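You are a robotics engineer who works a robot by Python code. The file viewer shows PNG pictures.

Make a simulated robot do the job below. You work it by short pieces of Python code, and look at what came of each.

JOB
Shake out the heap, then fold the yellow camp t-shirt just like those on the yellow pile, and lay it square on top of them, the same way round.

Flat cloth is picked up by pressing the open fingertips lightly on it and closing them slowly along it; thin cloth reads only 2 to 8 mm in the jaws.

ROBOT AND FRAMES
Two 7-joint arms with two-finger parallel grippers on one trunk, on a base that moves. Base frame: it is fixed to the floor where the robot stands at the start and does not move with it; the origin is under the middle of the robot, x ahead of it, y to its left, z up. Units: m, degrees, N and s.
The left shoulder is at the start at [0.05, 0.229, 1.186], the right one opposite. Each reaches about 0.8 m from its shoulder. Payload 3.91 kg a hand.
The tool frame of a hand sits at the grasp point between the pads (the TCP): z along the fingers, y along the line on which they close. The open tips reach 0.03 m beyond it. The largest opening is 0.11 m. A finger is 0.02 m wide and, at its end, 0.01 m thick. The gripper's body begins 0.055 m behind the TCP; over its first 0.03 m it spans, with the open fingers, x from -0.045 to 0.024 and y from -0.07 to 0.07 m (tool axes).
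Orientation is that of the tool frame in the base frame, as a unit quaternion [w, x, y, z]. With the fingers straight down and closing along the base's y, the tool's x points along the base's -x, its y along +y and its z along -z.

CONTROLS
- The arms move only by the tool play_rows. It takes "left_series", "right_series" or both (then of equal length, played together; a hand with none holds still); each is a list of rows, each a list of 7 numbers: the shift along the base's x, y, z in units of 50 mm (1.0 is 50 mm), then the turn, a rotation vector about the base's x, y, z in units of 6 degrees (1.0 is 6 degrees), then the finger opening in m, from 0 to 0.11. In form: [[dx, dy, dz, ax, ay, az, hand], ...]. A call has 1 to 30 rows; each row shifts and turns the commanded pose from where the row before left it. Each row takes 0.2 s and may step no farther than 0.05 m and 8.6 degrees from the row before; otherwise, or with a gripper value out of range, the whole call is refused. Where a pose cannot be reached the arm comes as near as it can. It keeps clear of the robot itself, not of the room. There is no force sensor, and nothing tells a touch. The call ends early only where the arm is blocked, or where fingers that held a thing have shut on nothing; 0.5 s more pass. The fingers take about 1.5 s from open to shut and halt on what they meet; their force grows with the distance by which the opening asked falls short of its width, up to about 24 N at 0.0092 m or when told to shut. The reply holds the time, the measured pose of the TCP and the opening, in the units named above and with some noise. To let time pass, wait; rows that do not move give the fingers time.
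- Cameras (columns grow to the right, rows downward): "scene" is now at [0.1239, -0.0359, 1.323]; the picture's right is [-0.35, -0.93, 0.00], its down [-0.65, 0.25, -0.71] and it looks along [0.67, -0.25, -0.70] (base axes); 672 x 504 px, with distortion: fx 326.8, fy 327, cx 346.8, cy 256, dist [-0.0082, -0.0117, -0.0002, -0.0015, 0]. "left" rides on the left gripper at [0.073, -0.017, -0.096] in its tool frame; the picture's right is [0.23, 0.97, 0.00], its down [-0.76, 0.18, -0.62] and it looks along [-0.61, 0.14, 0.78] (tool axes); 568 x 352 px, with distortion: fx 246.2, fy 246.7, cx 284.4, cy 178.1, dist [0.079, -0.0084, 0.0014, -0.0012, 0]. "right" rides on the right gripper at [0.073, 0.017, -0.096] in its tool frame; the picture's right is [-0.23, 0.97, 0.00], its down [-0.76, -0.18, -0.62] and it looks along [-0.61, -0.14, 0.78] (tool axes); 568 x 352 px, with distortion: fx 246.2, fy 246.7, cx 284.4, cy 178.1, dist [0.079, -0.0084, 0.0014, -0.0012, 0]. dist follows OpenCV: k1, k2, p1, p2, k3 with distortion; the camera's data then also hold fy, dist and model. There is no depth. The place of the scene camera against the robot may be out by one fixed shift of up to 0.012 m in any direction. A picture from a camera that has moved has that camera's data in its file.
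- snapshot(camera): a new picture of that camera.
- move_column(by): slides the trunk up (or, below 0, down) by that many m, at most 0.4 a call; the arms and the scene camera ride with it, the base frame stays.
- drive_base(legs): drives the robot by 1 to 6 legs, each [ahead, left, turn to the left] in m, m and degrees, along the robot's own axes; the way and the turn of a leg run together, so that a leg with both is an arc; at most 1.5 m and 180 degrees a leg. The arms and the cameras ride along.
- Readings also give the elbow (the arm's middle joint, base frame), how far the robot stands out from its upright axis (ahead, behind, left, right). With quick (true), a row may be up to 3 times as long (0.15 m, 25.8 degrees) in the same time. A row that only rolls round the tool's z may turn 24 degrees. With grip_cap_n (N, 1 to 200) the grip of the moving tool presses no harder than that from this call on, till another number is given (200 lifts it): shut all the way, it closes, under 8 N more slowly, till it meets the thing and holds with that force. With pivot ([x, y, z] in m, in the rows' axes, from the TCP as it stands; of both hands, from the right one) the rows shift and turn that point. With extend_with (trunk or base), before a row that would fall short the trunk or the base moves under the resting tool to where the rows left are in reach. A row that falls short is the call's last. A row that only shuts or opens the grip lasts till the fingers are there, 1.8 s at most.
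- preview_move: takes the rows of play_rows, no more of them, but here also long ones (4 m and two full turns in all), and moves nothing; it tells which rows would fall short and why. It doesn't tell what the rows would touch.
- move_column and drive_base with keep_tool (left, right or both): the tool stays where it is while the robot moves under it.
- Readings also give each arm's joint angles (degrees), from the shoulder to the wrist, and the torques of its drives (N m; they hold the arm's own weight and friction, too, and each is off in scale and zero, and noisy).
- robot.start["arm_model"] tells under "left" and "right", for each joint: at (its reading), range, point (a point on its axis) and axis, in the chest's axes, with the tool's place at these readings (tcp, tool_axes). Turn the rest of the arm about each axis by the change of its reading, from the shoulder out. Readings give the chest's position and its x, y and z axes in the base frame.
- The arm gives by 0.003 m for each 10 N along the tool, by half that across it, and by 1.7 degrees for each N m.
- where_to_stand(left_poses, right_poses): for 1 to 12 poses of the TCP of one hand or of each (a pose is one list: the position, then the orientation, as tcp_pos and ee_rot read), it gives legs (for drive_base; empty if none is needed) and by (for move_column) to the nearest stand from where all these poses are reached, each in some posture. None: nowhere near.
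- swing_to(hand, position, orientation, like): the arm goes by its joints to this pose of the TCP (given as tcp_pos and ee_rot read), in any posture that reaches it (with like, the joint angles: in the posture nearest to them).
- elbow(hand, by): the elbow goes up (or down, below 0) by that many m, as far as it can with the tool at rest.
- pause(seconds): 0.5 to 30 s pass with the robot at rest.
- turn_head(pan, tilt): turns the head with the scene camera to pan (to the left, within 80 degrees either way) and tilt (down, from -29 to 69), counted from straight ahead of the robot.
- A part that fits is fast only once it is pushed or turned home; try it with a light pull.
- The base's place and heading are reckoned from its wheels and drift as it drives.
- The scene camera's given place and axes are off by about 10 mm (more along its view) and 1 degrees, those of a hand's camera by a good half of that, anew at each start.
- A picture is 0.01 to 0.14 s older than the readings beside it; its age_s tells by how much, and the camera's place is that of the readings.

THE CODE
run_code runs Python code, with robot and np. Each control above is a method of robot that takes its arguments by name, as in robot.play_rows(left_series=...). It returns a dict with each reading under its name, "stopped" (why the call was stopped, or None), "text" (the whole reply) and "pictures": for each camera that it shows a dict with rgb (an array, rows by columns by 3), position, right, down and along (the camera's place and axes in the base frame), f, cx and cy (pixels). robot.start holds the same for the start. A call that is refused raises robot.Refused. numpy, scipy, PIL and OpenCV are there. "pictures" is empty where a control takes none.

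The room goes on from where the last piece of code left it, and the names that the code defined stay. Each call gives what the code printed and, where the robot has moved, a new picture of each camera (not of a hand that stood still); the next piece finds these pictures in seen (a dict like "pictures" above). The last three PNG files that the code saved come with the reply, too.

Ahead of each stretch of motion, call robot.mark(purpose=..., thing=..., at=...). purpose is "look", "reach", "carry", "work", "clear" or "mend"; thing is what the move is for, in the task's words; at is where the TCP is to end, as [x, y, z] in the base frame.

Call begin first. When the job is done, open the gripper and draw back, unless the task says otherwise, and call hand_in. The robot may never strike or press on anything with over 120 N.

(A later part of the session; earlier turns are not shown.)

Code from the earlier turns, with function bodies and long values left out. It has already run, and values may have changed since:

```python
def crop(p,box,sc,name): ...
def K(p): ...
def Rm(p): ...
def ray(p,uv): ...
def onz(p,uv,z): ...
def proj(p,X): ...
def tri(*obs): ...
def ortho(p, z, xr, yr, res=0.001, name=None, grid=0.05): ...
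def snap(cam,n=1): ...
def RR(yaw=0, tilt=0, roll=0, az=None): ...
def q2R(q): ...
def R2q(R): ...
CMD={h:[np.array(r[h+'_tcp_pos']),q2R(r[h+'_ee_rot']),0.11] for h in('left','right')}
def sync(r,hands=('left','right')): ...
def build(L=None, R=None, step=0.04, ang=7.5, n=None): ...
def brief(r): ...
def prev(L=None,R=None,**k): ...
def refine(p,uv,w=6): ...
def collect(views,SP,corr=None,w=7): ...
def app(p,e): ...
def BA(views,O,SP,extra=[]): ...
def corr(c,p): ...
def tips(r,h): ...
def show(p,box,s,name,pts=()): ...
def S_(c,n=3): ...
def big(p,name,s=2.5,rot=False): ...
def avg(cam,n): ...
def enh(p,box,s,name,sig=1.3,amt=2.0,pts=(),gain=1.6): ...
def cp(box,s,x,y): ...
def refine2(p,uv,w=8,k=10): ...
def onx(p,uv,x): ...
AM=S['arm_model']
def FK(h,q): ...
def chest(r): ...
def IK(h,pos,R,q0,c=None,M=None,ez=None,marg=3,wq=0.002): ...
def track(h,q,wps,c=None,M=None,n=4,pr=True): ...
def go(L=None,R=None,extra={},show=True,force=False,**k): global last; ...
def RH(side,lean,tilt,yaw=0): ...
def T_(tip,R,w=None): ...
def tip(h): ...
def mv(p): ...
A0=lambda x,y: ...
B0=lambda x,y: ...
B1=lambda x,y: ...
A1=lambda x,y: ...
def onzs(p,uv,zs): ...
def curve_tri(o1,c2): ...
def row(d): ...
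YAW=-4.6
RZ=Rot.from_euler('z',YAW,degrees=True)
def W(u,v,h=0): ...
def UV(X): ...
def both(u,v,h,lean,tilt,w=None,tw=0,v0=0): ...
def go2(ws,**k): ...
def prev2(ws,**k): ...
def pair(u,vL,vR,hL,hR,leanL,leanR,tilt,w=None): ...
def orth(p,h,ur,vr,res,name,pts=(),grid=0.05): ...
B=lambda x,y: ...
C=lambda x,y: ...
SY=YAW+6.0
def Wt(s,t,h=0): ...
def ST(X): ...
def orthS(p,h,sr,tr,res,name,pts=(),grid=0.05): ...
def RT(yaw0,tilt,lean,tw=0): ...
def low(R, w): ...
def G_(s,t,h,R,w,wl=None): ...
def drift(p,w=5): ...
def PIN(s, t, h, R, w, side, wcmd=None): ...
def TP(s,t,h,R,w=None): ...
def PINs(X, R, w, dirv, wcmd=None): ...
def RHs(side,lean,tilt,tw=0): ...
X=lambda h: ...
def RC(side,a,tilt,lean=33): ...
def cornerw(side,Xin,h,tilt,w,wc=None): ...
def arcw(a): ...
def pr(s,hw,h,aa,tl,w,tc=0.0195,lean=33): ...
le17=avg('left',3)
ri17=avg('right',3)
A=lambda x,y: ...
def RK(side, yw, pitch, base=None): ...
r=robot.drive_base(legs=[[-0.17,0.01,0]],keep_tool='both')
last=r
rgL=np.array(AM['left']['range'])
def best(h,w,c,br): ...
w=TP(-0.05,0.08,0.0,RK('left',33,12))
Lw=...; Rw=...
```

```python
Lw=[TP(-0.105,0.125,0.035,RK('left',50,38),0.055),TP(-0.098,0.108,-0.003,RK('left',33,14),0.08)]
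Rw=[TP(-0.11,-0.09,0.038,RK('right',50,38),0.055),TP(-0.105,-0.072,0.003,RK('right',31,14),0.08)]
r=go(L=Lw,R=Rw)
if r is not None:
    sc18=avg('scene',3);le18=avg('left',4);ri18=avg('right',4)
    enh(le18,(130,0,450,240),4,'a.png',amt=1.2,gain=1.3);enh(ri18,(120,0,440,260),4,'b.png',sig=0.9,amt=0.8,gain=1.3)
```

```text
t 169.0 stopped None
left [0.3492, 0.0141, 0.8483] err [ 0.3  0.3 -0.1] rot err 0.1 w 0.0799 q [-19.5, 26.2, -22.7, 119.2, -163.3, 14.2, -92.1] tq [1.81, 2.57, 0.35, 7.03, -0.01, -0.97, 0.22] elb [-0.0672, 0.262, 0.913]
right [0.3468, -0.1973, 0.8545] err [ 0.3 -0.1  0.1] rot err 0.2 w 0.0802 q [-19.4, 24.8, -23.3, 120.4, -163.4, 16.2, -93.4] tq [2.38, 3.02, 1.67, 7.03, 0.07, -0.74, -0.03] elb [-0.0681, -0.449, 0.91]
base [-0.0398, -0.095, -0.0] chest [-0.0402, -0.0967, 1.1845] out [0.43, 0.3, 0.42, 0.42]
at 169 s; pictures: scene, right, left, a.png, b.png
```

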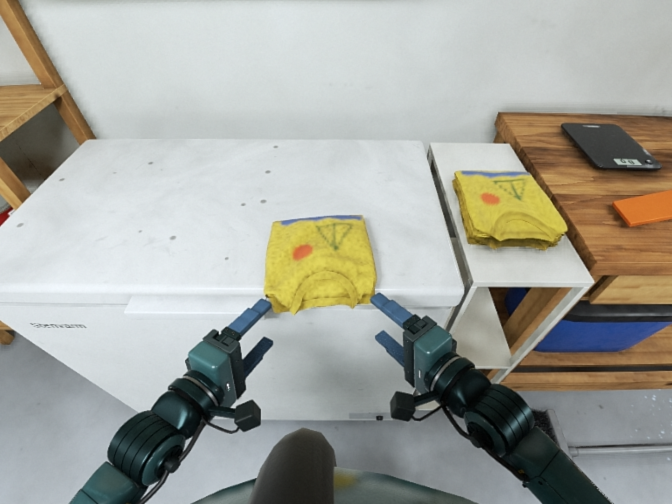

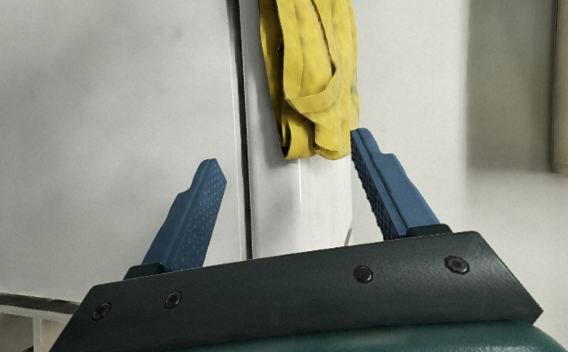

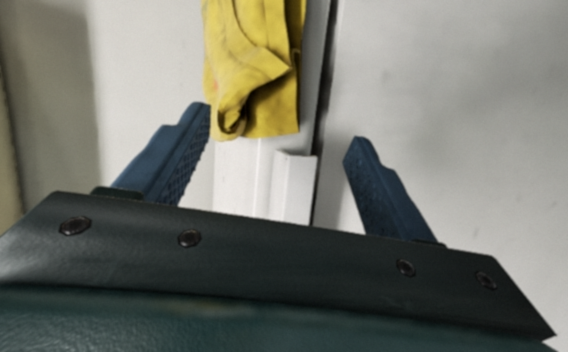

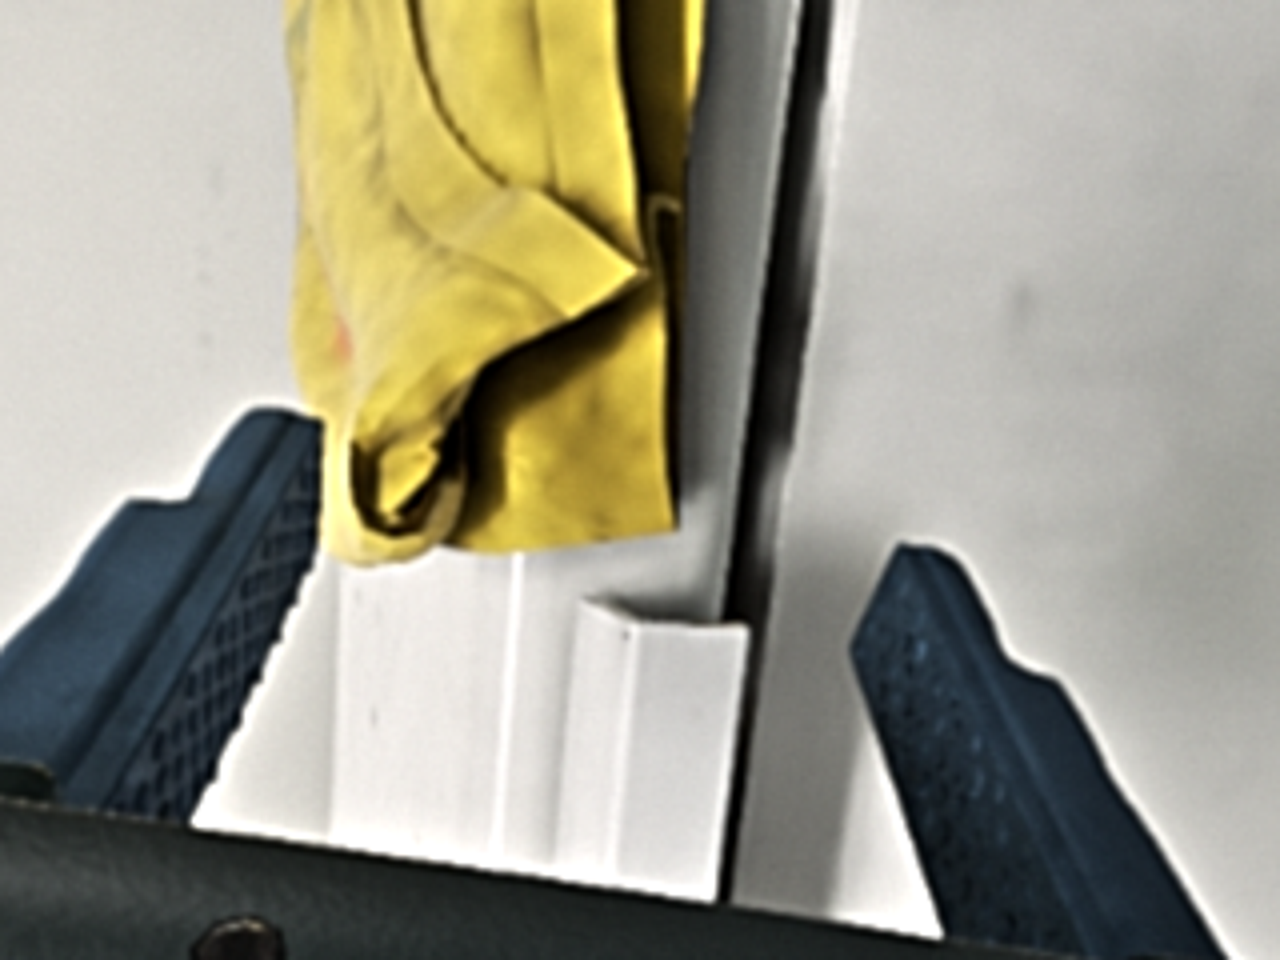

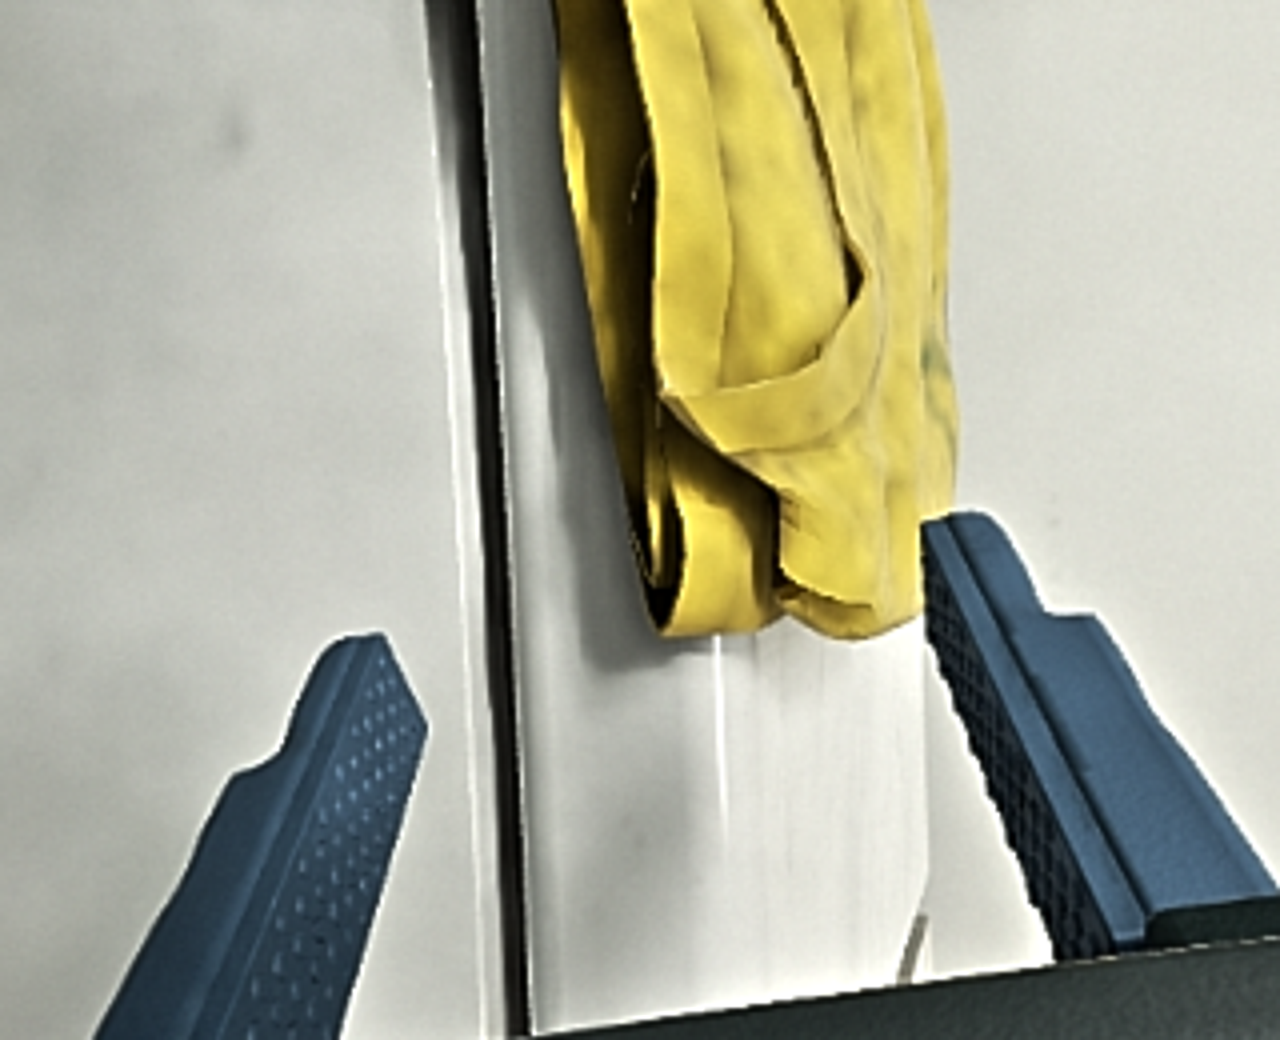

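```python
drift(sc18)
L1=lambda x,y:(le18,cp((130,0),4,x,y));L0=lambda x,y:(le17,cp((180,0),6,x,y));R1=lambda x,y:(ri18,cp((120,0),4,x,y));R0_=lambda x,y:(ri17,cp((240,0),6,x,y))
def u_(nm,*o):
    X,e=tri(*o);print(nm,UV(X),e);return X
u_('hem corner L',L1(676,528),L0(648,660));u_('collar tip L',L1(645,272),L0(688,327));u_('handle root',L1(583,597),L0(490,795));u_('handle outer',L1(635,622),L0(700,757));u_('sh corner L',L1(385,535),L0(548,612))
u_('hem corner R',R1(665,635),R0_(238,780));u_('collar tip R',R1(662,392),R0_(226,459));u_('sh corner R',R1(785,585),R0_(350,735));u_('collar seam R',R1(722,450),R0_(288,530))
def on_u(p,uv,u):
    o=UV(p['position']);d=RZ.inv().apply(ray(p,uv));return (o+d*((u-o[0])/d[:,0])[:,None]).round(4)
for u in(-0.004,-0.008,-0.012):
    print(u,'lid lower edge L',on_u(le18,[L1(775,200)[1],L1(730,580)[1]],u).tolist(),'R',on_u(ri18,[R1(487,200)[1],R1(528,900)[1]],u).tolist(),'scene',on_u(sc18,[(400,306),(90,306)],u).tolist())
print('hem R edge',on_u(ri18,[R1(565,160)[1],R1(600,360)[1],R1(630,530)[1],R1(655,625)[1]],-0.02).tolist())
print('hem L edge',on_u(le18,[L1(698,50)[1],L1(685,200)[1],L1(682,400)[1]],-0.025).tolist())
print(UV(le18['position']),UV(ri18['position']))
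print('tips',UV(tips(last,'left')).tolist(),UV(tips(last,'right')).tolist())
```

```text
spots off by mm [(0, np.float64(-1.5), np.float64(-2.2)), (1, np.float64(-1.2), np.float64(-2.0)), (2, np.float64(-1.9), np.float64(-2.5)), (3, np.float64(-1.6), np.float64(-3.0)), (4, np.float64(-0.9), np.float64(-2.1)), (5, np.float64(-0.8), np.float64(-2.0)), (6, np.float64(-1.3), np.float64(-1.6)), (8, np.float64(-1.0), np.float64(-3.0)), (9, np.float64(-0.4), np.float64(-3.1)), (10, np.float64(-0.3), np.float64(-2.3))]
hem corner L [-0.0319  0.0227 -0.0289] [0.0012, 0.0012]
collar tip L [-0.0478 -0.0163 -0.0129] [0.0007, 0.0007]
handle root [-0.0061  0.0398 -0.0201] [0.0019, 0.0019]
handle outer [-0.0398  0.04   -0.02  ] [0.002, 0.002]
sh corner L [-0.033   0.0284  0.0232] [0.0019, 0.0019]
hem corner R [-0.0181 -0.1564 -0.0091] [0.0008, 0.0008]
collar tip R [-0.0365 -0.116  -0.0022] [0.0008, 0.0008]
sh corner R [-0.0095 -0.1487  0.0124] [0.0006, 0.0006]
collar seam R [-0.026  -0.1245  0.0053] [0.0006, 0.0006]
-0.004 lid lower edge L [[-0.004, -0.043, -0.0536], [-0.004, 0.0327, -0.0537]] R [[-0.004, -0.0628, -0.0506], [-0.004, -0.2131, -0.0477]] scene [[-0.004, -0.2064, -0.0535], [-0.004, 0.3824, -0.0588]]
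-0.008 lid lower edge L [[-0.008, -0.0419, -0.0517], [-0.008, 0.0324, -0.0519]] R [[-0.008, -0.0649, -0.0485], [-0.008, -0.2121, -0.0457]] scene [[-0.008, -0.2051, -0.0472], [-0.008, 0.3767, -0.0524]]
-0.012 lid lower edge L [[-0.012, -0.0407, -0.0498], [-0.012, 0.0321, -0.05]] R [[-0.012, -0.067, -0.0465], [-0.012, -0.2112, -0.0437]] scene [[-0.012, -0.2039, -0.041], [-0.012, 0.3709, -0.0461]]
hem R edge [[-0.02, -0.0669, -0.0256], [-0.02, -0.1043, -0.02], [-0.02, -0.1369, -0.0151], [-0.02, -0.1553, -0.0107]]
hem L edge [[-0.025, -0.0564, -0.0262], [-0.025, -0.0341, -0.0265], [-0.025, -0.0014, -0.0298]]
[-0.2045  0.0155  0.0405] [-0.1996 -0.1664  0.05  ]
tips [[-0.0539, 0.027, 0.0356], [-0.063, 0.0091, 0.0355], [-0.0517, 0.0258, 0.0453], [-0.0608, 0.008, 0.0452], [-0.0712, 0.0359, -0.0419], [-0.0803, 0.0181, -0.042], [-0.0733, 0.037, -0.0516], [-0.0824, 0.0192, -0.0517]] [[-0.0568, -0.1717, -0.0358], [-0.0688, -0.1557, -0.0359], [-0.0587, -0.1732, -0.0455], [-0.0707, -0.1572, -0.0456], [-0.0414, -0.1597, 0.042], [-0.0534, -0.1437, 0.0419], [-0.0395, -0.1582, 0.0517], [-0.0515, -0.1422, 0.0516]]
at 169 s; pictures: none, as the robot has not moved
```

```python
def LP(side,u,v,h,w,yw,pt=14,wc=None):
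    R=RK(side,yw,pt,YAW);y=R.apply([0,1,0]);up=y*np.sign(y[2])
    return T_(W(u,v,h)+up*w/2,R,w if wc is None else wc)
Lw=[LP('left',-0.04,0.010,-0.043,0.088,27),LP('left',-0.0145,0.0,-0.043,0.088,27),LP('left',-0.0145,0.0,-0.008,0.06,27),LP('left',-0.011,0.0,0.015,0.042,27)]
Rw=[LP('right',-0.035,-0.145,-0.034,0.08,33),LP('right',-0.0115,-0.132,-0.032,0.078,30),LP('right',-0.0115,-0.132,-0.002,0.055,30),LP('right',-0.007,-0.132,0.019,0.04,30)]
robot.mark(purpose="reach",thing="open end of the folded t-shirt",at=Lw[-1][0].tolist())
r=go(L=Lw,R=Rw,n=[2,3,4,3])
if r is not None:
    le=avg('left',2);ri=avg('right',2)
    enh(le,(150,0,430,240),4,'a.png',amt=1.2,gain=1.3);enh(ri,(140,0,420,260),4,'b.png',sig=0.9,amt=0.8,gain=1.3)
```

```text
t 171.9 stopped None
left [0.4083, -0.0161, 0.8869] err [ 0.7 -0.6  0.1] rot err 0.3 w 0.0416 q [-10.4, 10.5, -17.2, 117.0, -151.3, 29.8, -112.0] tq [3.49, -0.39, -0.51, 6.89, 0.24, -1.08, 0.15] elb [-0.0269, 0.183, 0.8808]
right [0.3992, -0.1704, 0.8905] err [-0.3  0.   0.6] rot err 0.3 w 0.0405 q [-14.8, 1.8, -16.5, 119.3, -163.9, 30.2, -108.9] tq [3.51, 0.63, -0.32, 7.3, 0.17, -0.86, -0.01] elb [-0.0509, -0.33, 0.8808]
base [-0.0397, -0.095, -0.0] chest [-0.0404, -0.0969, 1.1854] out [0.49, 0.3, 0.34, 0.3]
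at 172 s; pictures: scene, right, left, a.png, b.png
```

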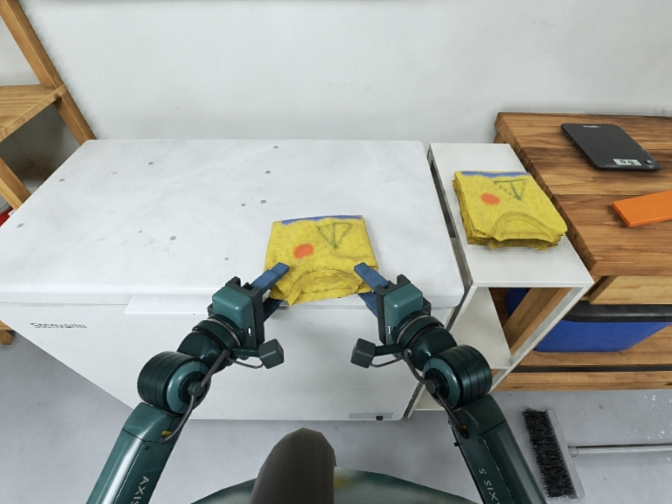

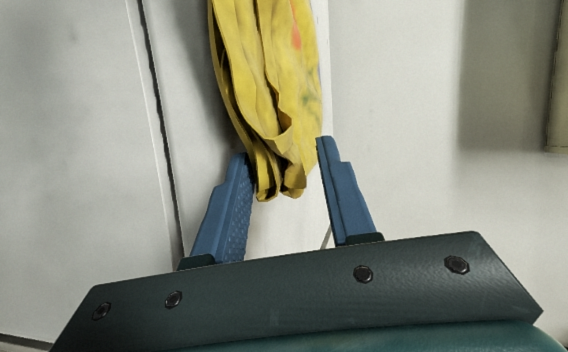

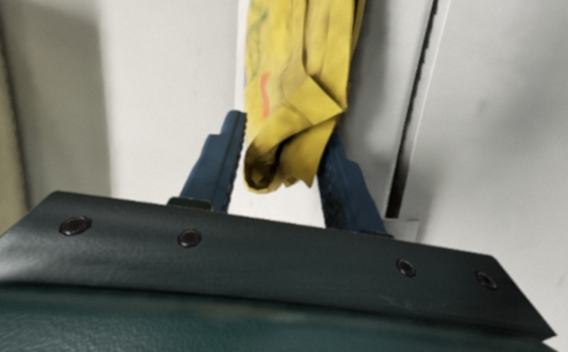

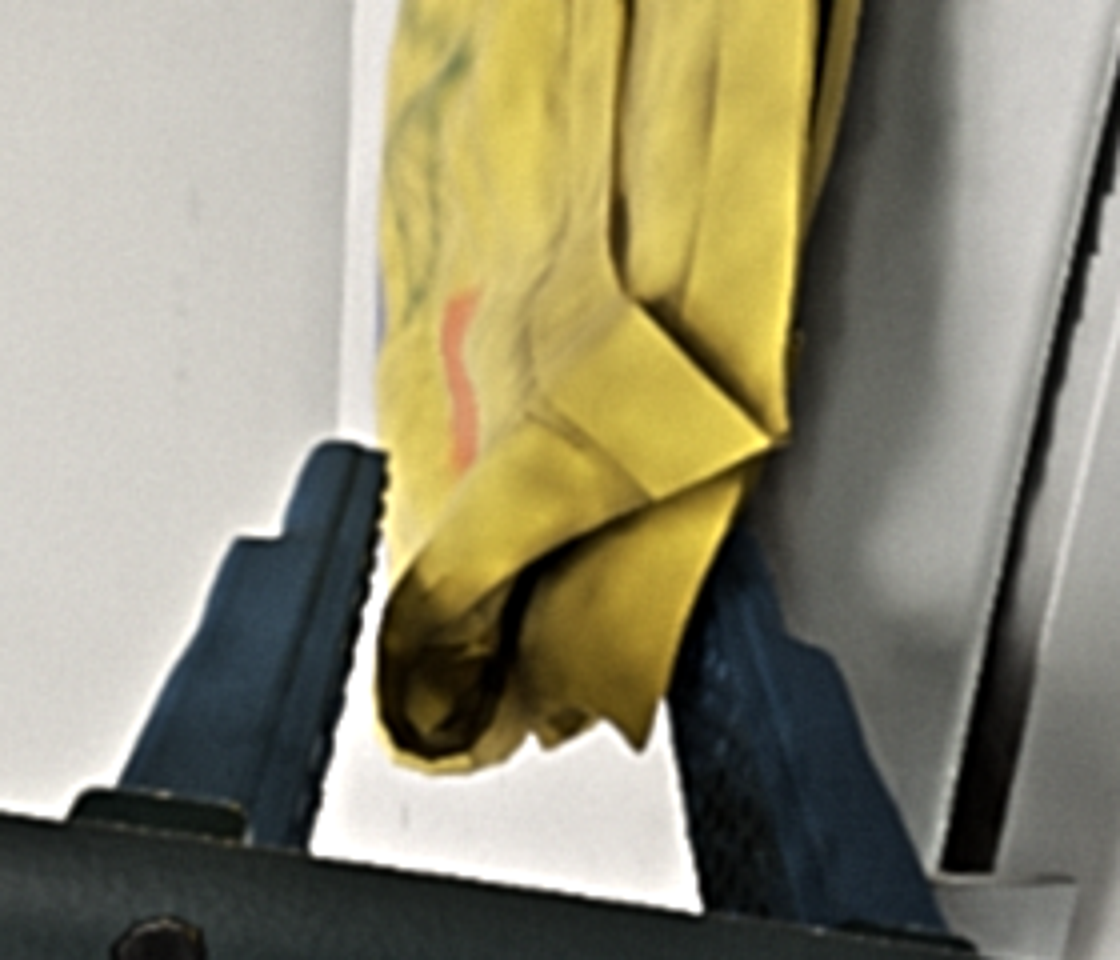

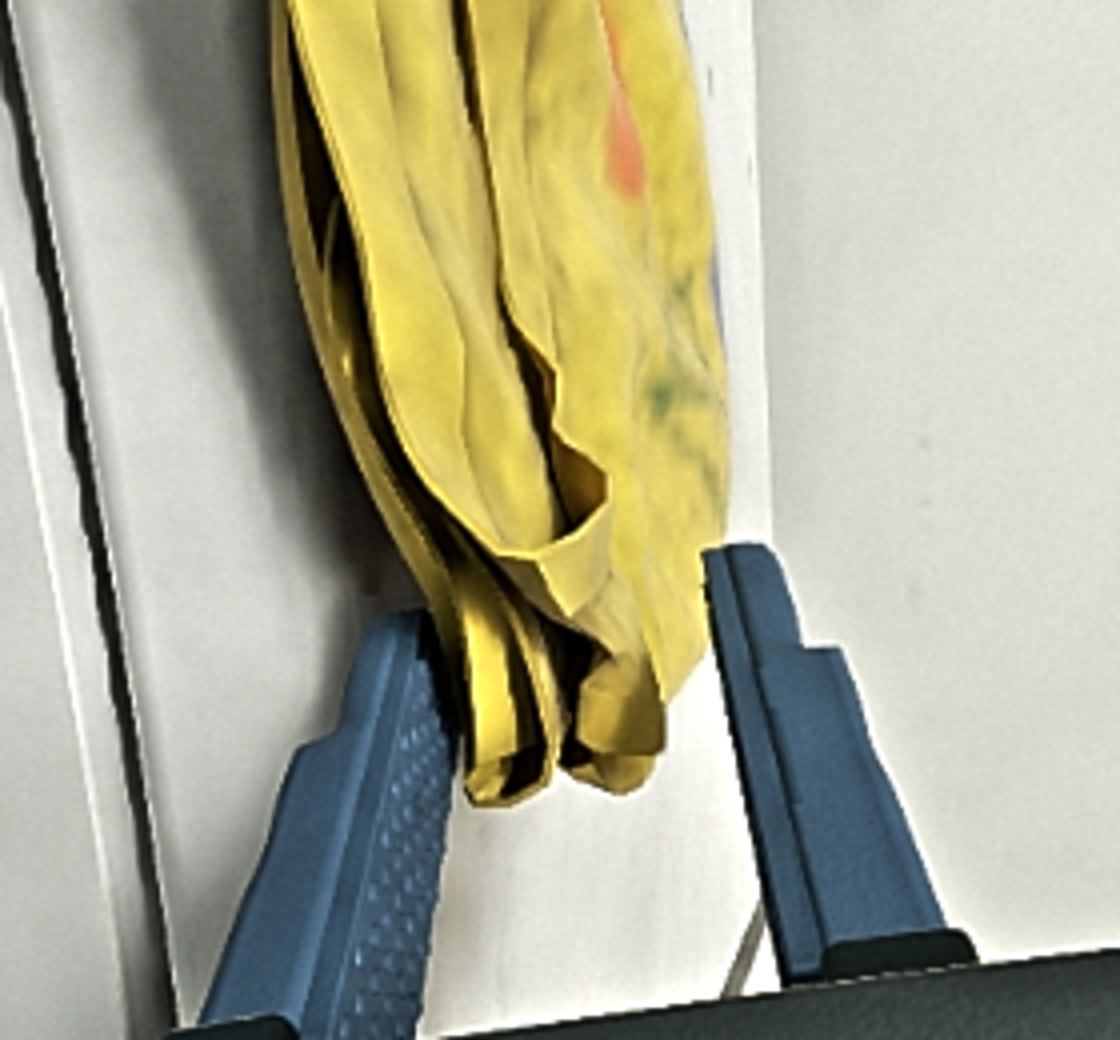

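```python
Lw=[LP('left',0.004,-0.002,0.015,0.045,27)]
Rw=[LP('right',0.012,-0.129,0.019,0.043,30)]
r=go(L=Lw,R=Rw,n=[4])
if r is not None:
    le=avg('left',2);ri=avg('right',2);sc=avg('scene',2)
    enh(le,(150,0,430,240),4,'a.png',amt=1.2,gain=1.3);enh(ri,(140,0,420,260),4,'b.png',sig=0.9,amt=0.8,gain=1.3);enh(sc,(240,200,400,320),6,'c.png',sig=0.9,amt=0.8,gain=1.3)
```

```text
t 173.2 stopped None
left [0.4236, -0.0195, 0.8886] err [ 0.9 -0.6  0.3] rot err 0.2 w 0.0448 q [-7.5, 9.7, -17.4, 114.7, -151.2, 30.5, -111.7] tq [3.9, 0.62, -0.34, 7.22, 0.26, -1.05, 0.18] elb [-0.011, 0.1791, 0.879]
right [0.4188, -0.1684, 0.8916] err [-0.2  0.4  0.3] rot err 0.3 w 0.0435 q [-11.0, 1.3, -16.3, 116.4, -163.4, 31.0, -108.5] tq [5.01, 0.38, 0.01, 6.87, 0.23, -0.86, 0.0] elb [-0.0309, -0.3281, 0.877]
base [-0.0398, -0.095, -0.0] chest [-0.0405, -0.0968, 1.1854] out [0.5, 0.3, 0.33, 0.3]
at 174 s; pictures: scene, right, left, a.png, b.png, c.png
```

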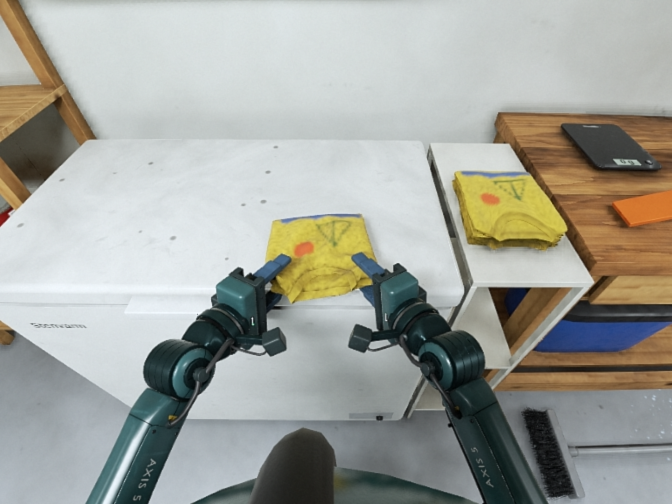

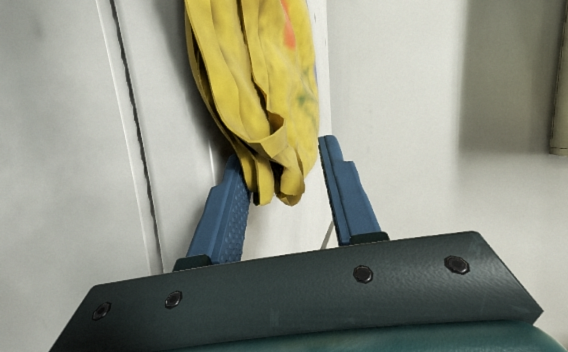

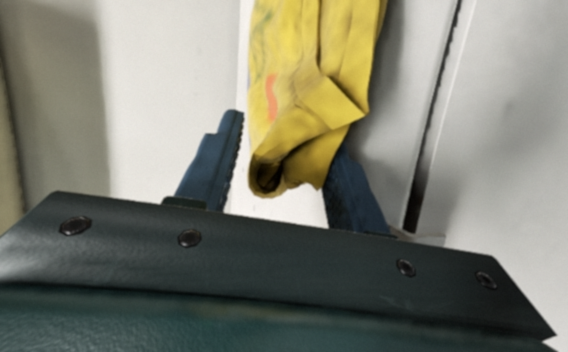

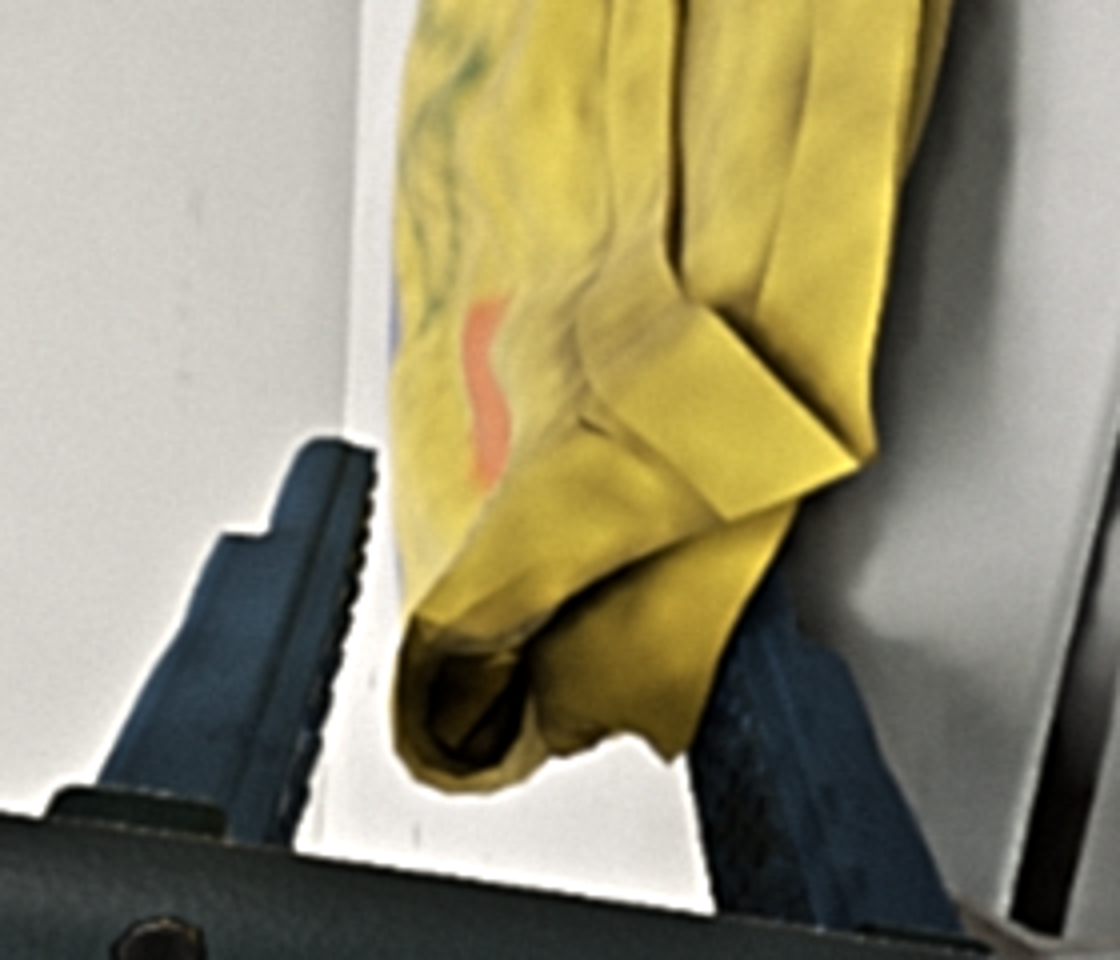

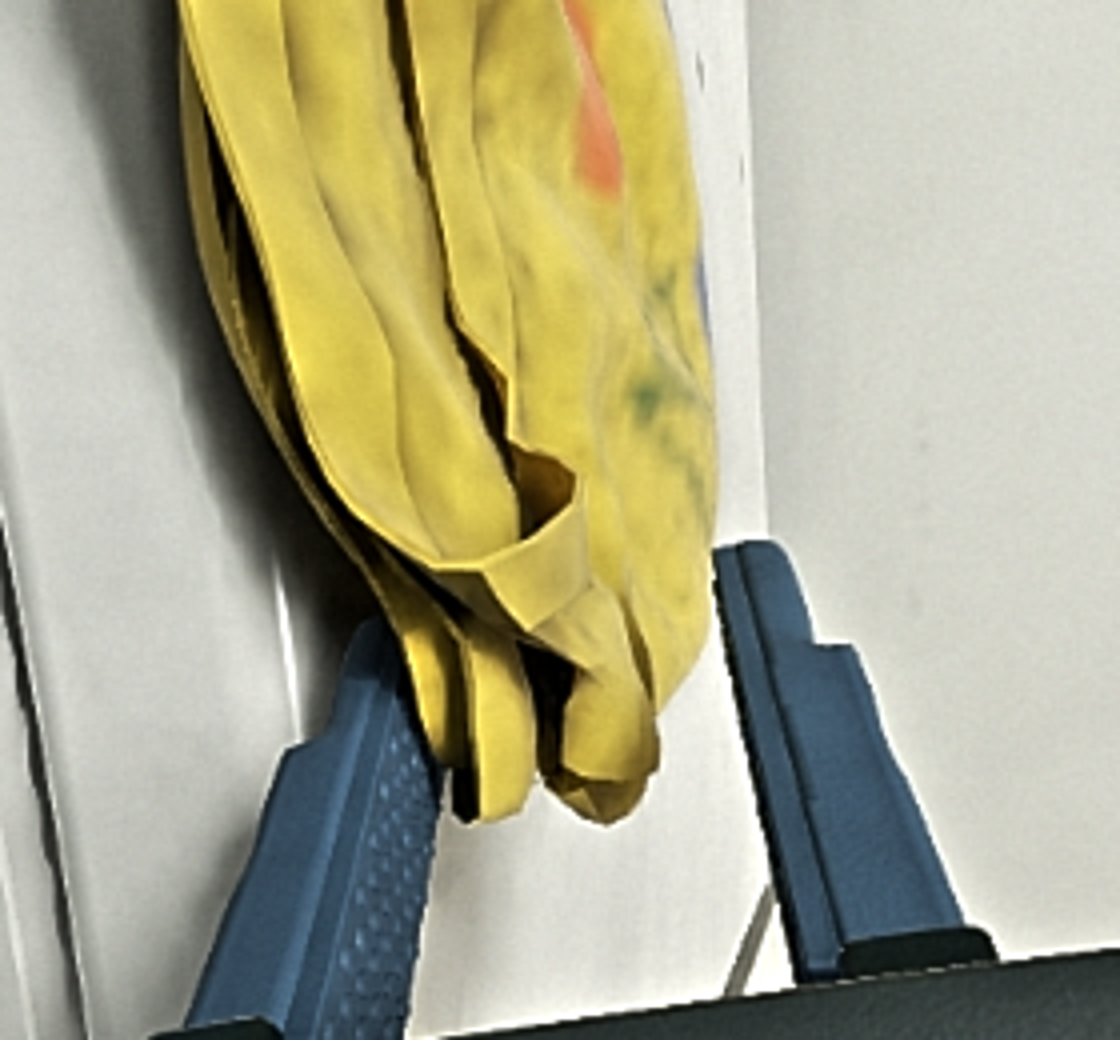

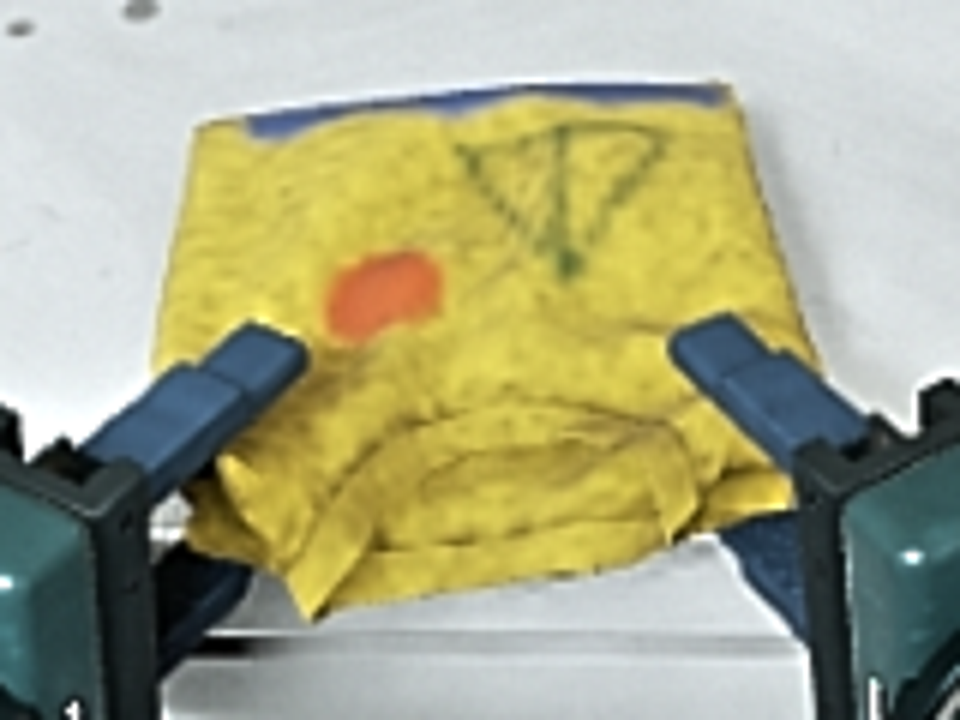

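```python
def onpad(p,uvs,h,dy):
    P=np.array(last[h+'_tcp_pos']);R=q2R(last[h+'_ee_rot']);w=last[h+'_width'];sg=-np.sign(R.apply([0,1,0])[2])
    o=R.inv().apply(p['position']-P);d=R.inv().apply(ray(p,uvs));y=sg*(w/2-dy)
    X=o+d*((y-o[1])/d[:,1])[:,None];return [(round(a[0]*1000),round((0.03-a[2])*1000)) for a in X]
C=lambda x,y:cp((240,200),6,x,y)
print('R hem (x, depth) mm',onpad(sc,[C(690,540),C(730,528),C(790,508)],'right',0.003))
print('R top',onpad(sc,[C(668,545),C(700,490),C(770,470)],'right',0.018))
print('L hem',onpad(sc,[C(190,545),C(240,563),C(280,575)],'left',0.003))
print('L top',onpad(sc,[C(222,458),C(235,520),C(280,570),C(313,618)],'left',0.02))
```

```text
R hem (x, depth) mm [(27, 27), (16, 30), (-2, 33)]
R top [(40, 40), (22, 27), (2, 31)]
L hem [(-6, 40), (10, 38), (22, 36)]
L top [(-8, 21), (10, 40), (31, 49), (47, 59)]
at 174 s; pictures: none, as the robot has not moved
```

```python
print(CMD)
sc=avg('scene',2); big(sc,'a.png',2)
l=avg('left',2); r_=avg('right',2); big(l,'b.png',2); big(r_,'c.png',2)
print(last['text'])
```

```text
{'left': [array([ 0.42267006, -0.0189139 ,  0.8882776 ]), Rotation.from_matrix(array([[-5.23985906e-01, -2.06051394e-01,  8.26427004e-01],
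                            [-8.51726934e-01,  1.26763664e-01, -5.08421285e-01],
                            [-2.77555756e-16, -9.70295726e-01, -2.41921896e-01]])), 0.045], 'right': [array([ 0.41901915, -0.16880165,  0.8913073 ]), Rotation.from_matrix(array([[-4.28935133e-01,  2.18536586e-01,  8.76502374e-01],
                            [ 9.03335293e-01,  1.03768801e-01,  4.16193927e-01],
                            [-2.22044605e-16,  9.70295726e-01, -2.41921896e-01]])), 0.043]}
time: 173.2
left_tcp_pos: [0.4236, -0.0195, 0.8886]
left_ee_rot: [0.301, -0.383, 0.689, -0.537]
left_width: 0.0448
left_joint angles: [-7.5, 9.7, -17.4, 114.7, -151.2, 30.5, -111.7]
left_joint torques: [3.9, 0.62, -0.34, 7.22, 0.26, -1.05, 0.18]
left_elbow: [-0.011, 0.1791, 0.879]
right_tcp_pos: [0.4188, -0.1684, 0.8916]
right_ee_rot: [0.33, 0.42, 0.667, 0.519]
right_width: 0.0435
right_joint angles: [-11.0, 1.3, -16.3, 116.4, -163.4, 31.0, -108.5]
right_joint torques: [5.01, 0.38, 0.01, 6.87, 0.23, -0.86, 0.0]
right_elbow: [-0.0309, -0.3281, 0.877]
left joints allow a turn about the tool's z of: [80.0, -30.0]
right joints allow a turn about the tool's z of: [0.0, -60.0]
trunk travel left (down, up): [-0.405, 0.098]
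robot x, y, heading: [-0.0398, -0.095, -0.0]
stands out: [0.5, 0.3, 0.33, 0.3]
chest position: [-0.0405, -0.0968, 1.1854]
chest axes: [[1.0, -0.0009, 0.0], [0.0009, 1.0, 0.0], [0.0, 0.0, 1.0]]
head pan, tilt: [-4.0, 47.9]
at 178 s; pictures: a.png, b.png, c.png
```

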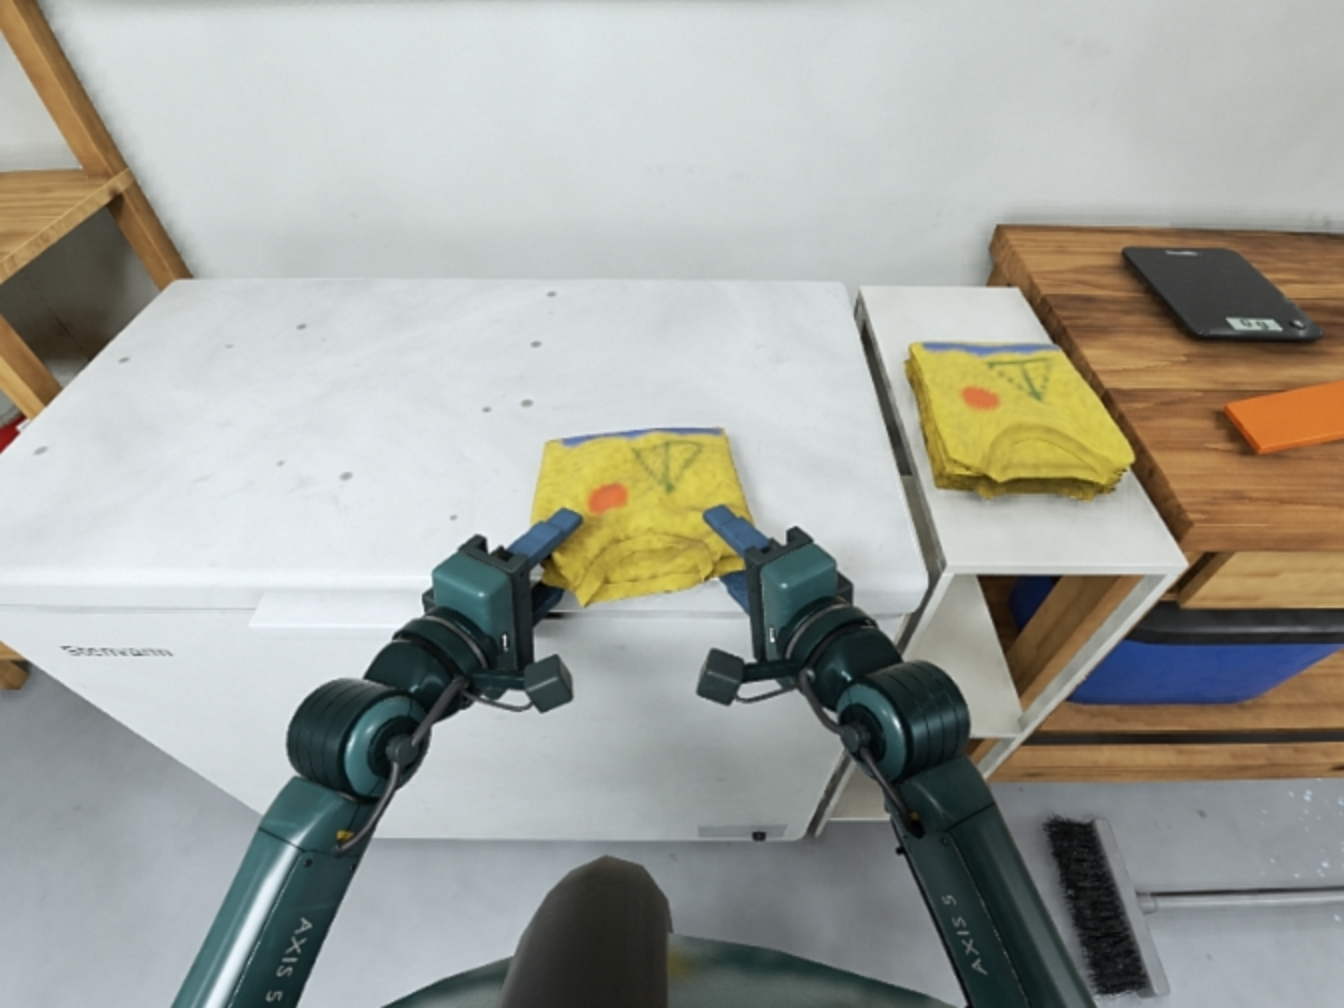

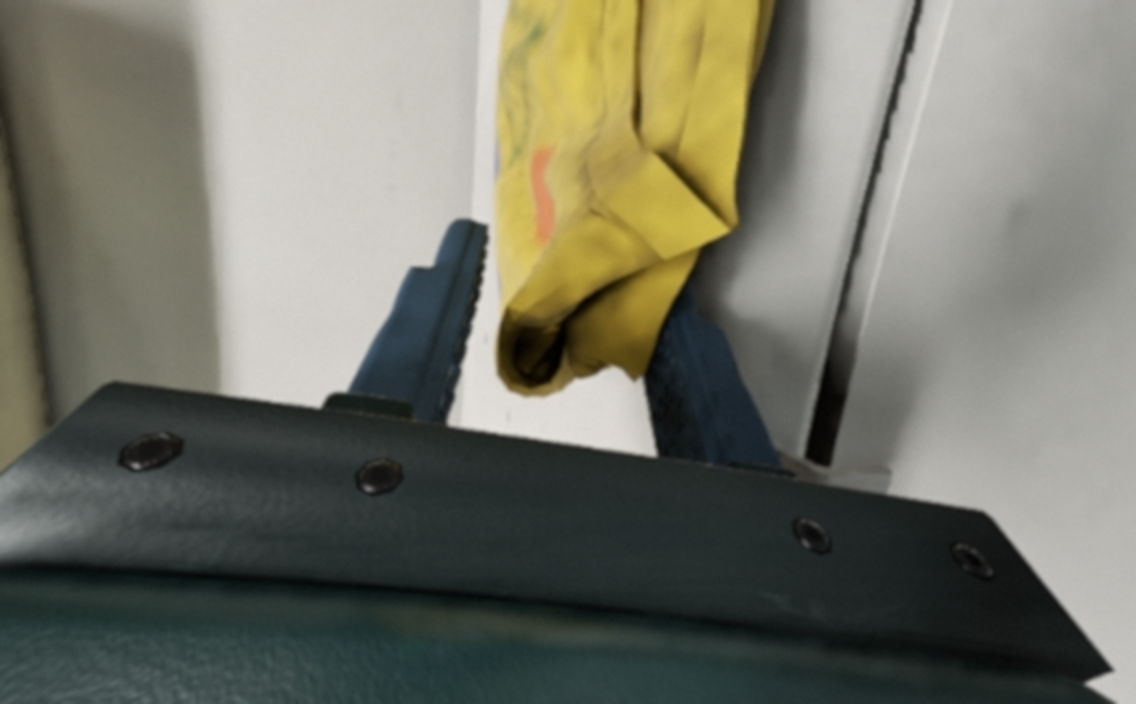

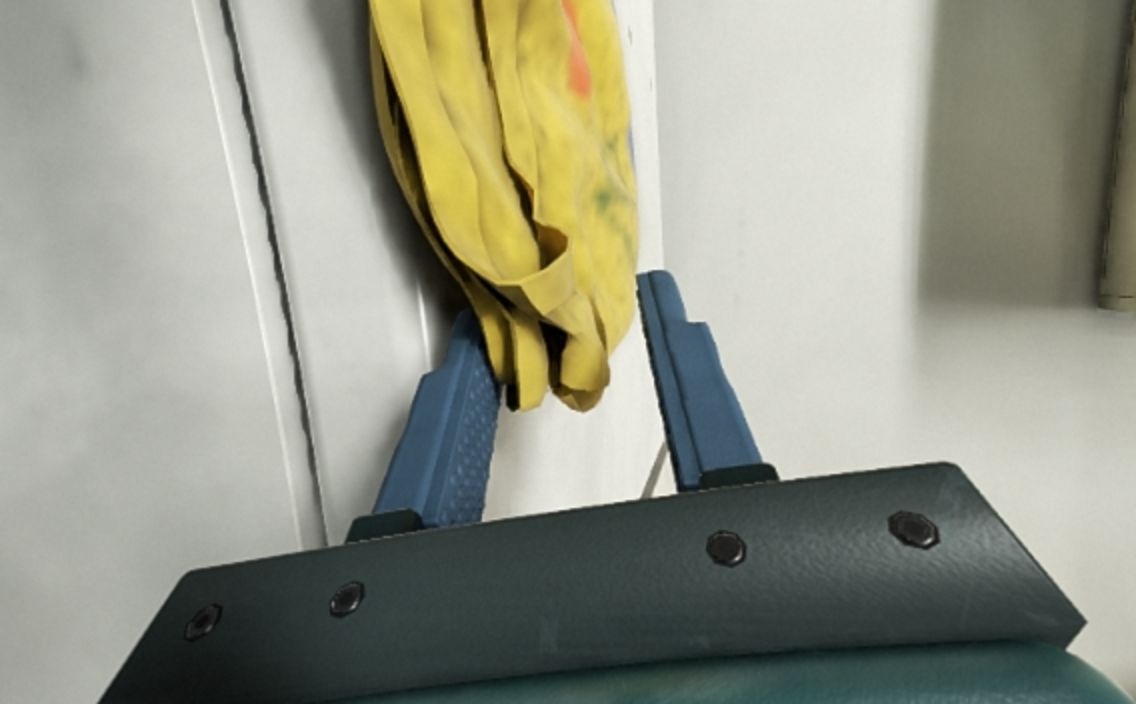

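```python
Lw=[LP('left',0.004,-0.002,0.016,0.014,27,wc=0.014),LP('left',0.004,-0.002,0.016,0.012,27,wc=0.0)]
Rw=[LP('right',0.012,-0.129,0.020,0.014,30,wc=0.014),LP('right',0.012,-0.129,0.020,0.012,30,wc=0.0)]
robot.mark(purpose='reach',thing='folded yellow camp t-shirt',at=[float(x) for x in Lw[-1][0]])
r=go(L=Lw,R=Rw,n=[5,3])
sc=avg('scene',1); enh(sc,(220,190,420,340),5,'a.png')
l=avg('left',1); r_=avg('right',1); big(l,'b.png',2); big(r_,'c.png',2)
```

```text
t 180.8 stopped None
left [0.4203, -0.0167, 0.8739] err [1.  0.1 0.6] rot err 0.2 w 0.0097 q [-8.3, 11.2, -18.1, 112.9, -149.8, 27.2, -112.6] tq [3.97, 0.6, -0.17, 6.63, 0.19, -0.94, 0.19] elb [-0.016, 0.186, 0.8801]
right [0.416, -0.1697, 0.8778] err [0.4 0.7 0.5] rot err 0.2 w 0.0084 q [-12.1, 1.4, -15.9, 114.8, -161.4, 28.8, -110.8] tq [4.26, 0.47, -0.19, 6.92, 0.16, -0.78, 0.02] elb [-0.0371, -0.3279, 0.8779]
base [-0.0397, -0.095, -0.0] chest [-0.0405, -0.0968, 1.185] out [0.49, 0.3, 0.34, 0.3]
at 181 s; pictures: scene, right, left, a.png, b.png, c.png
```

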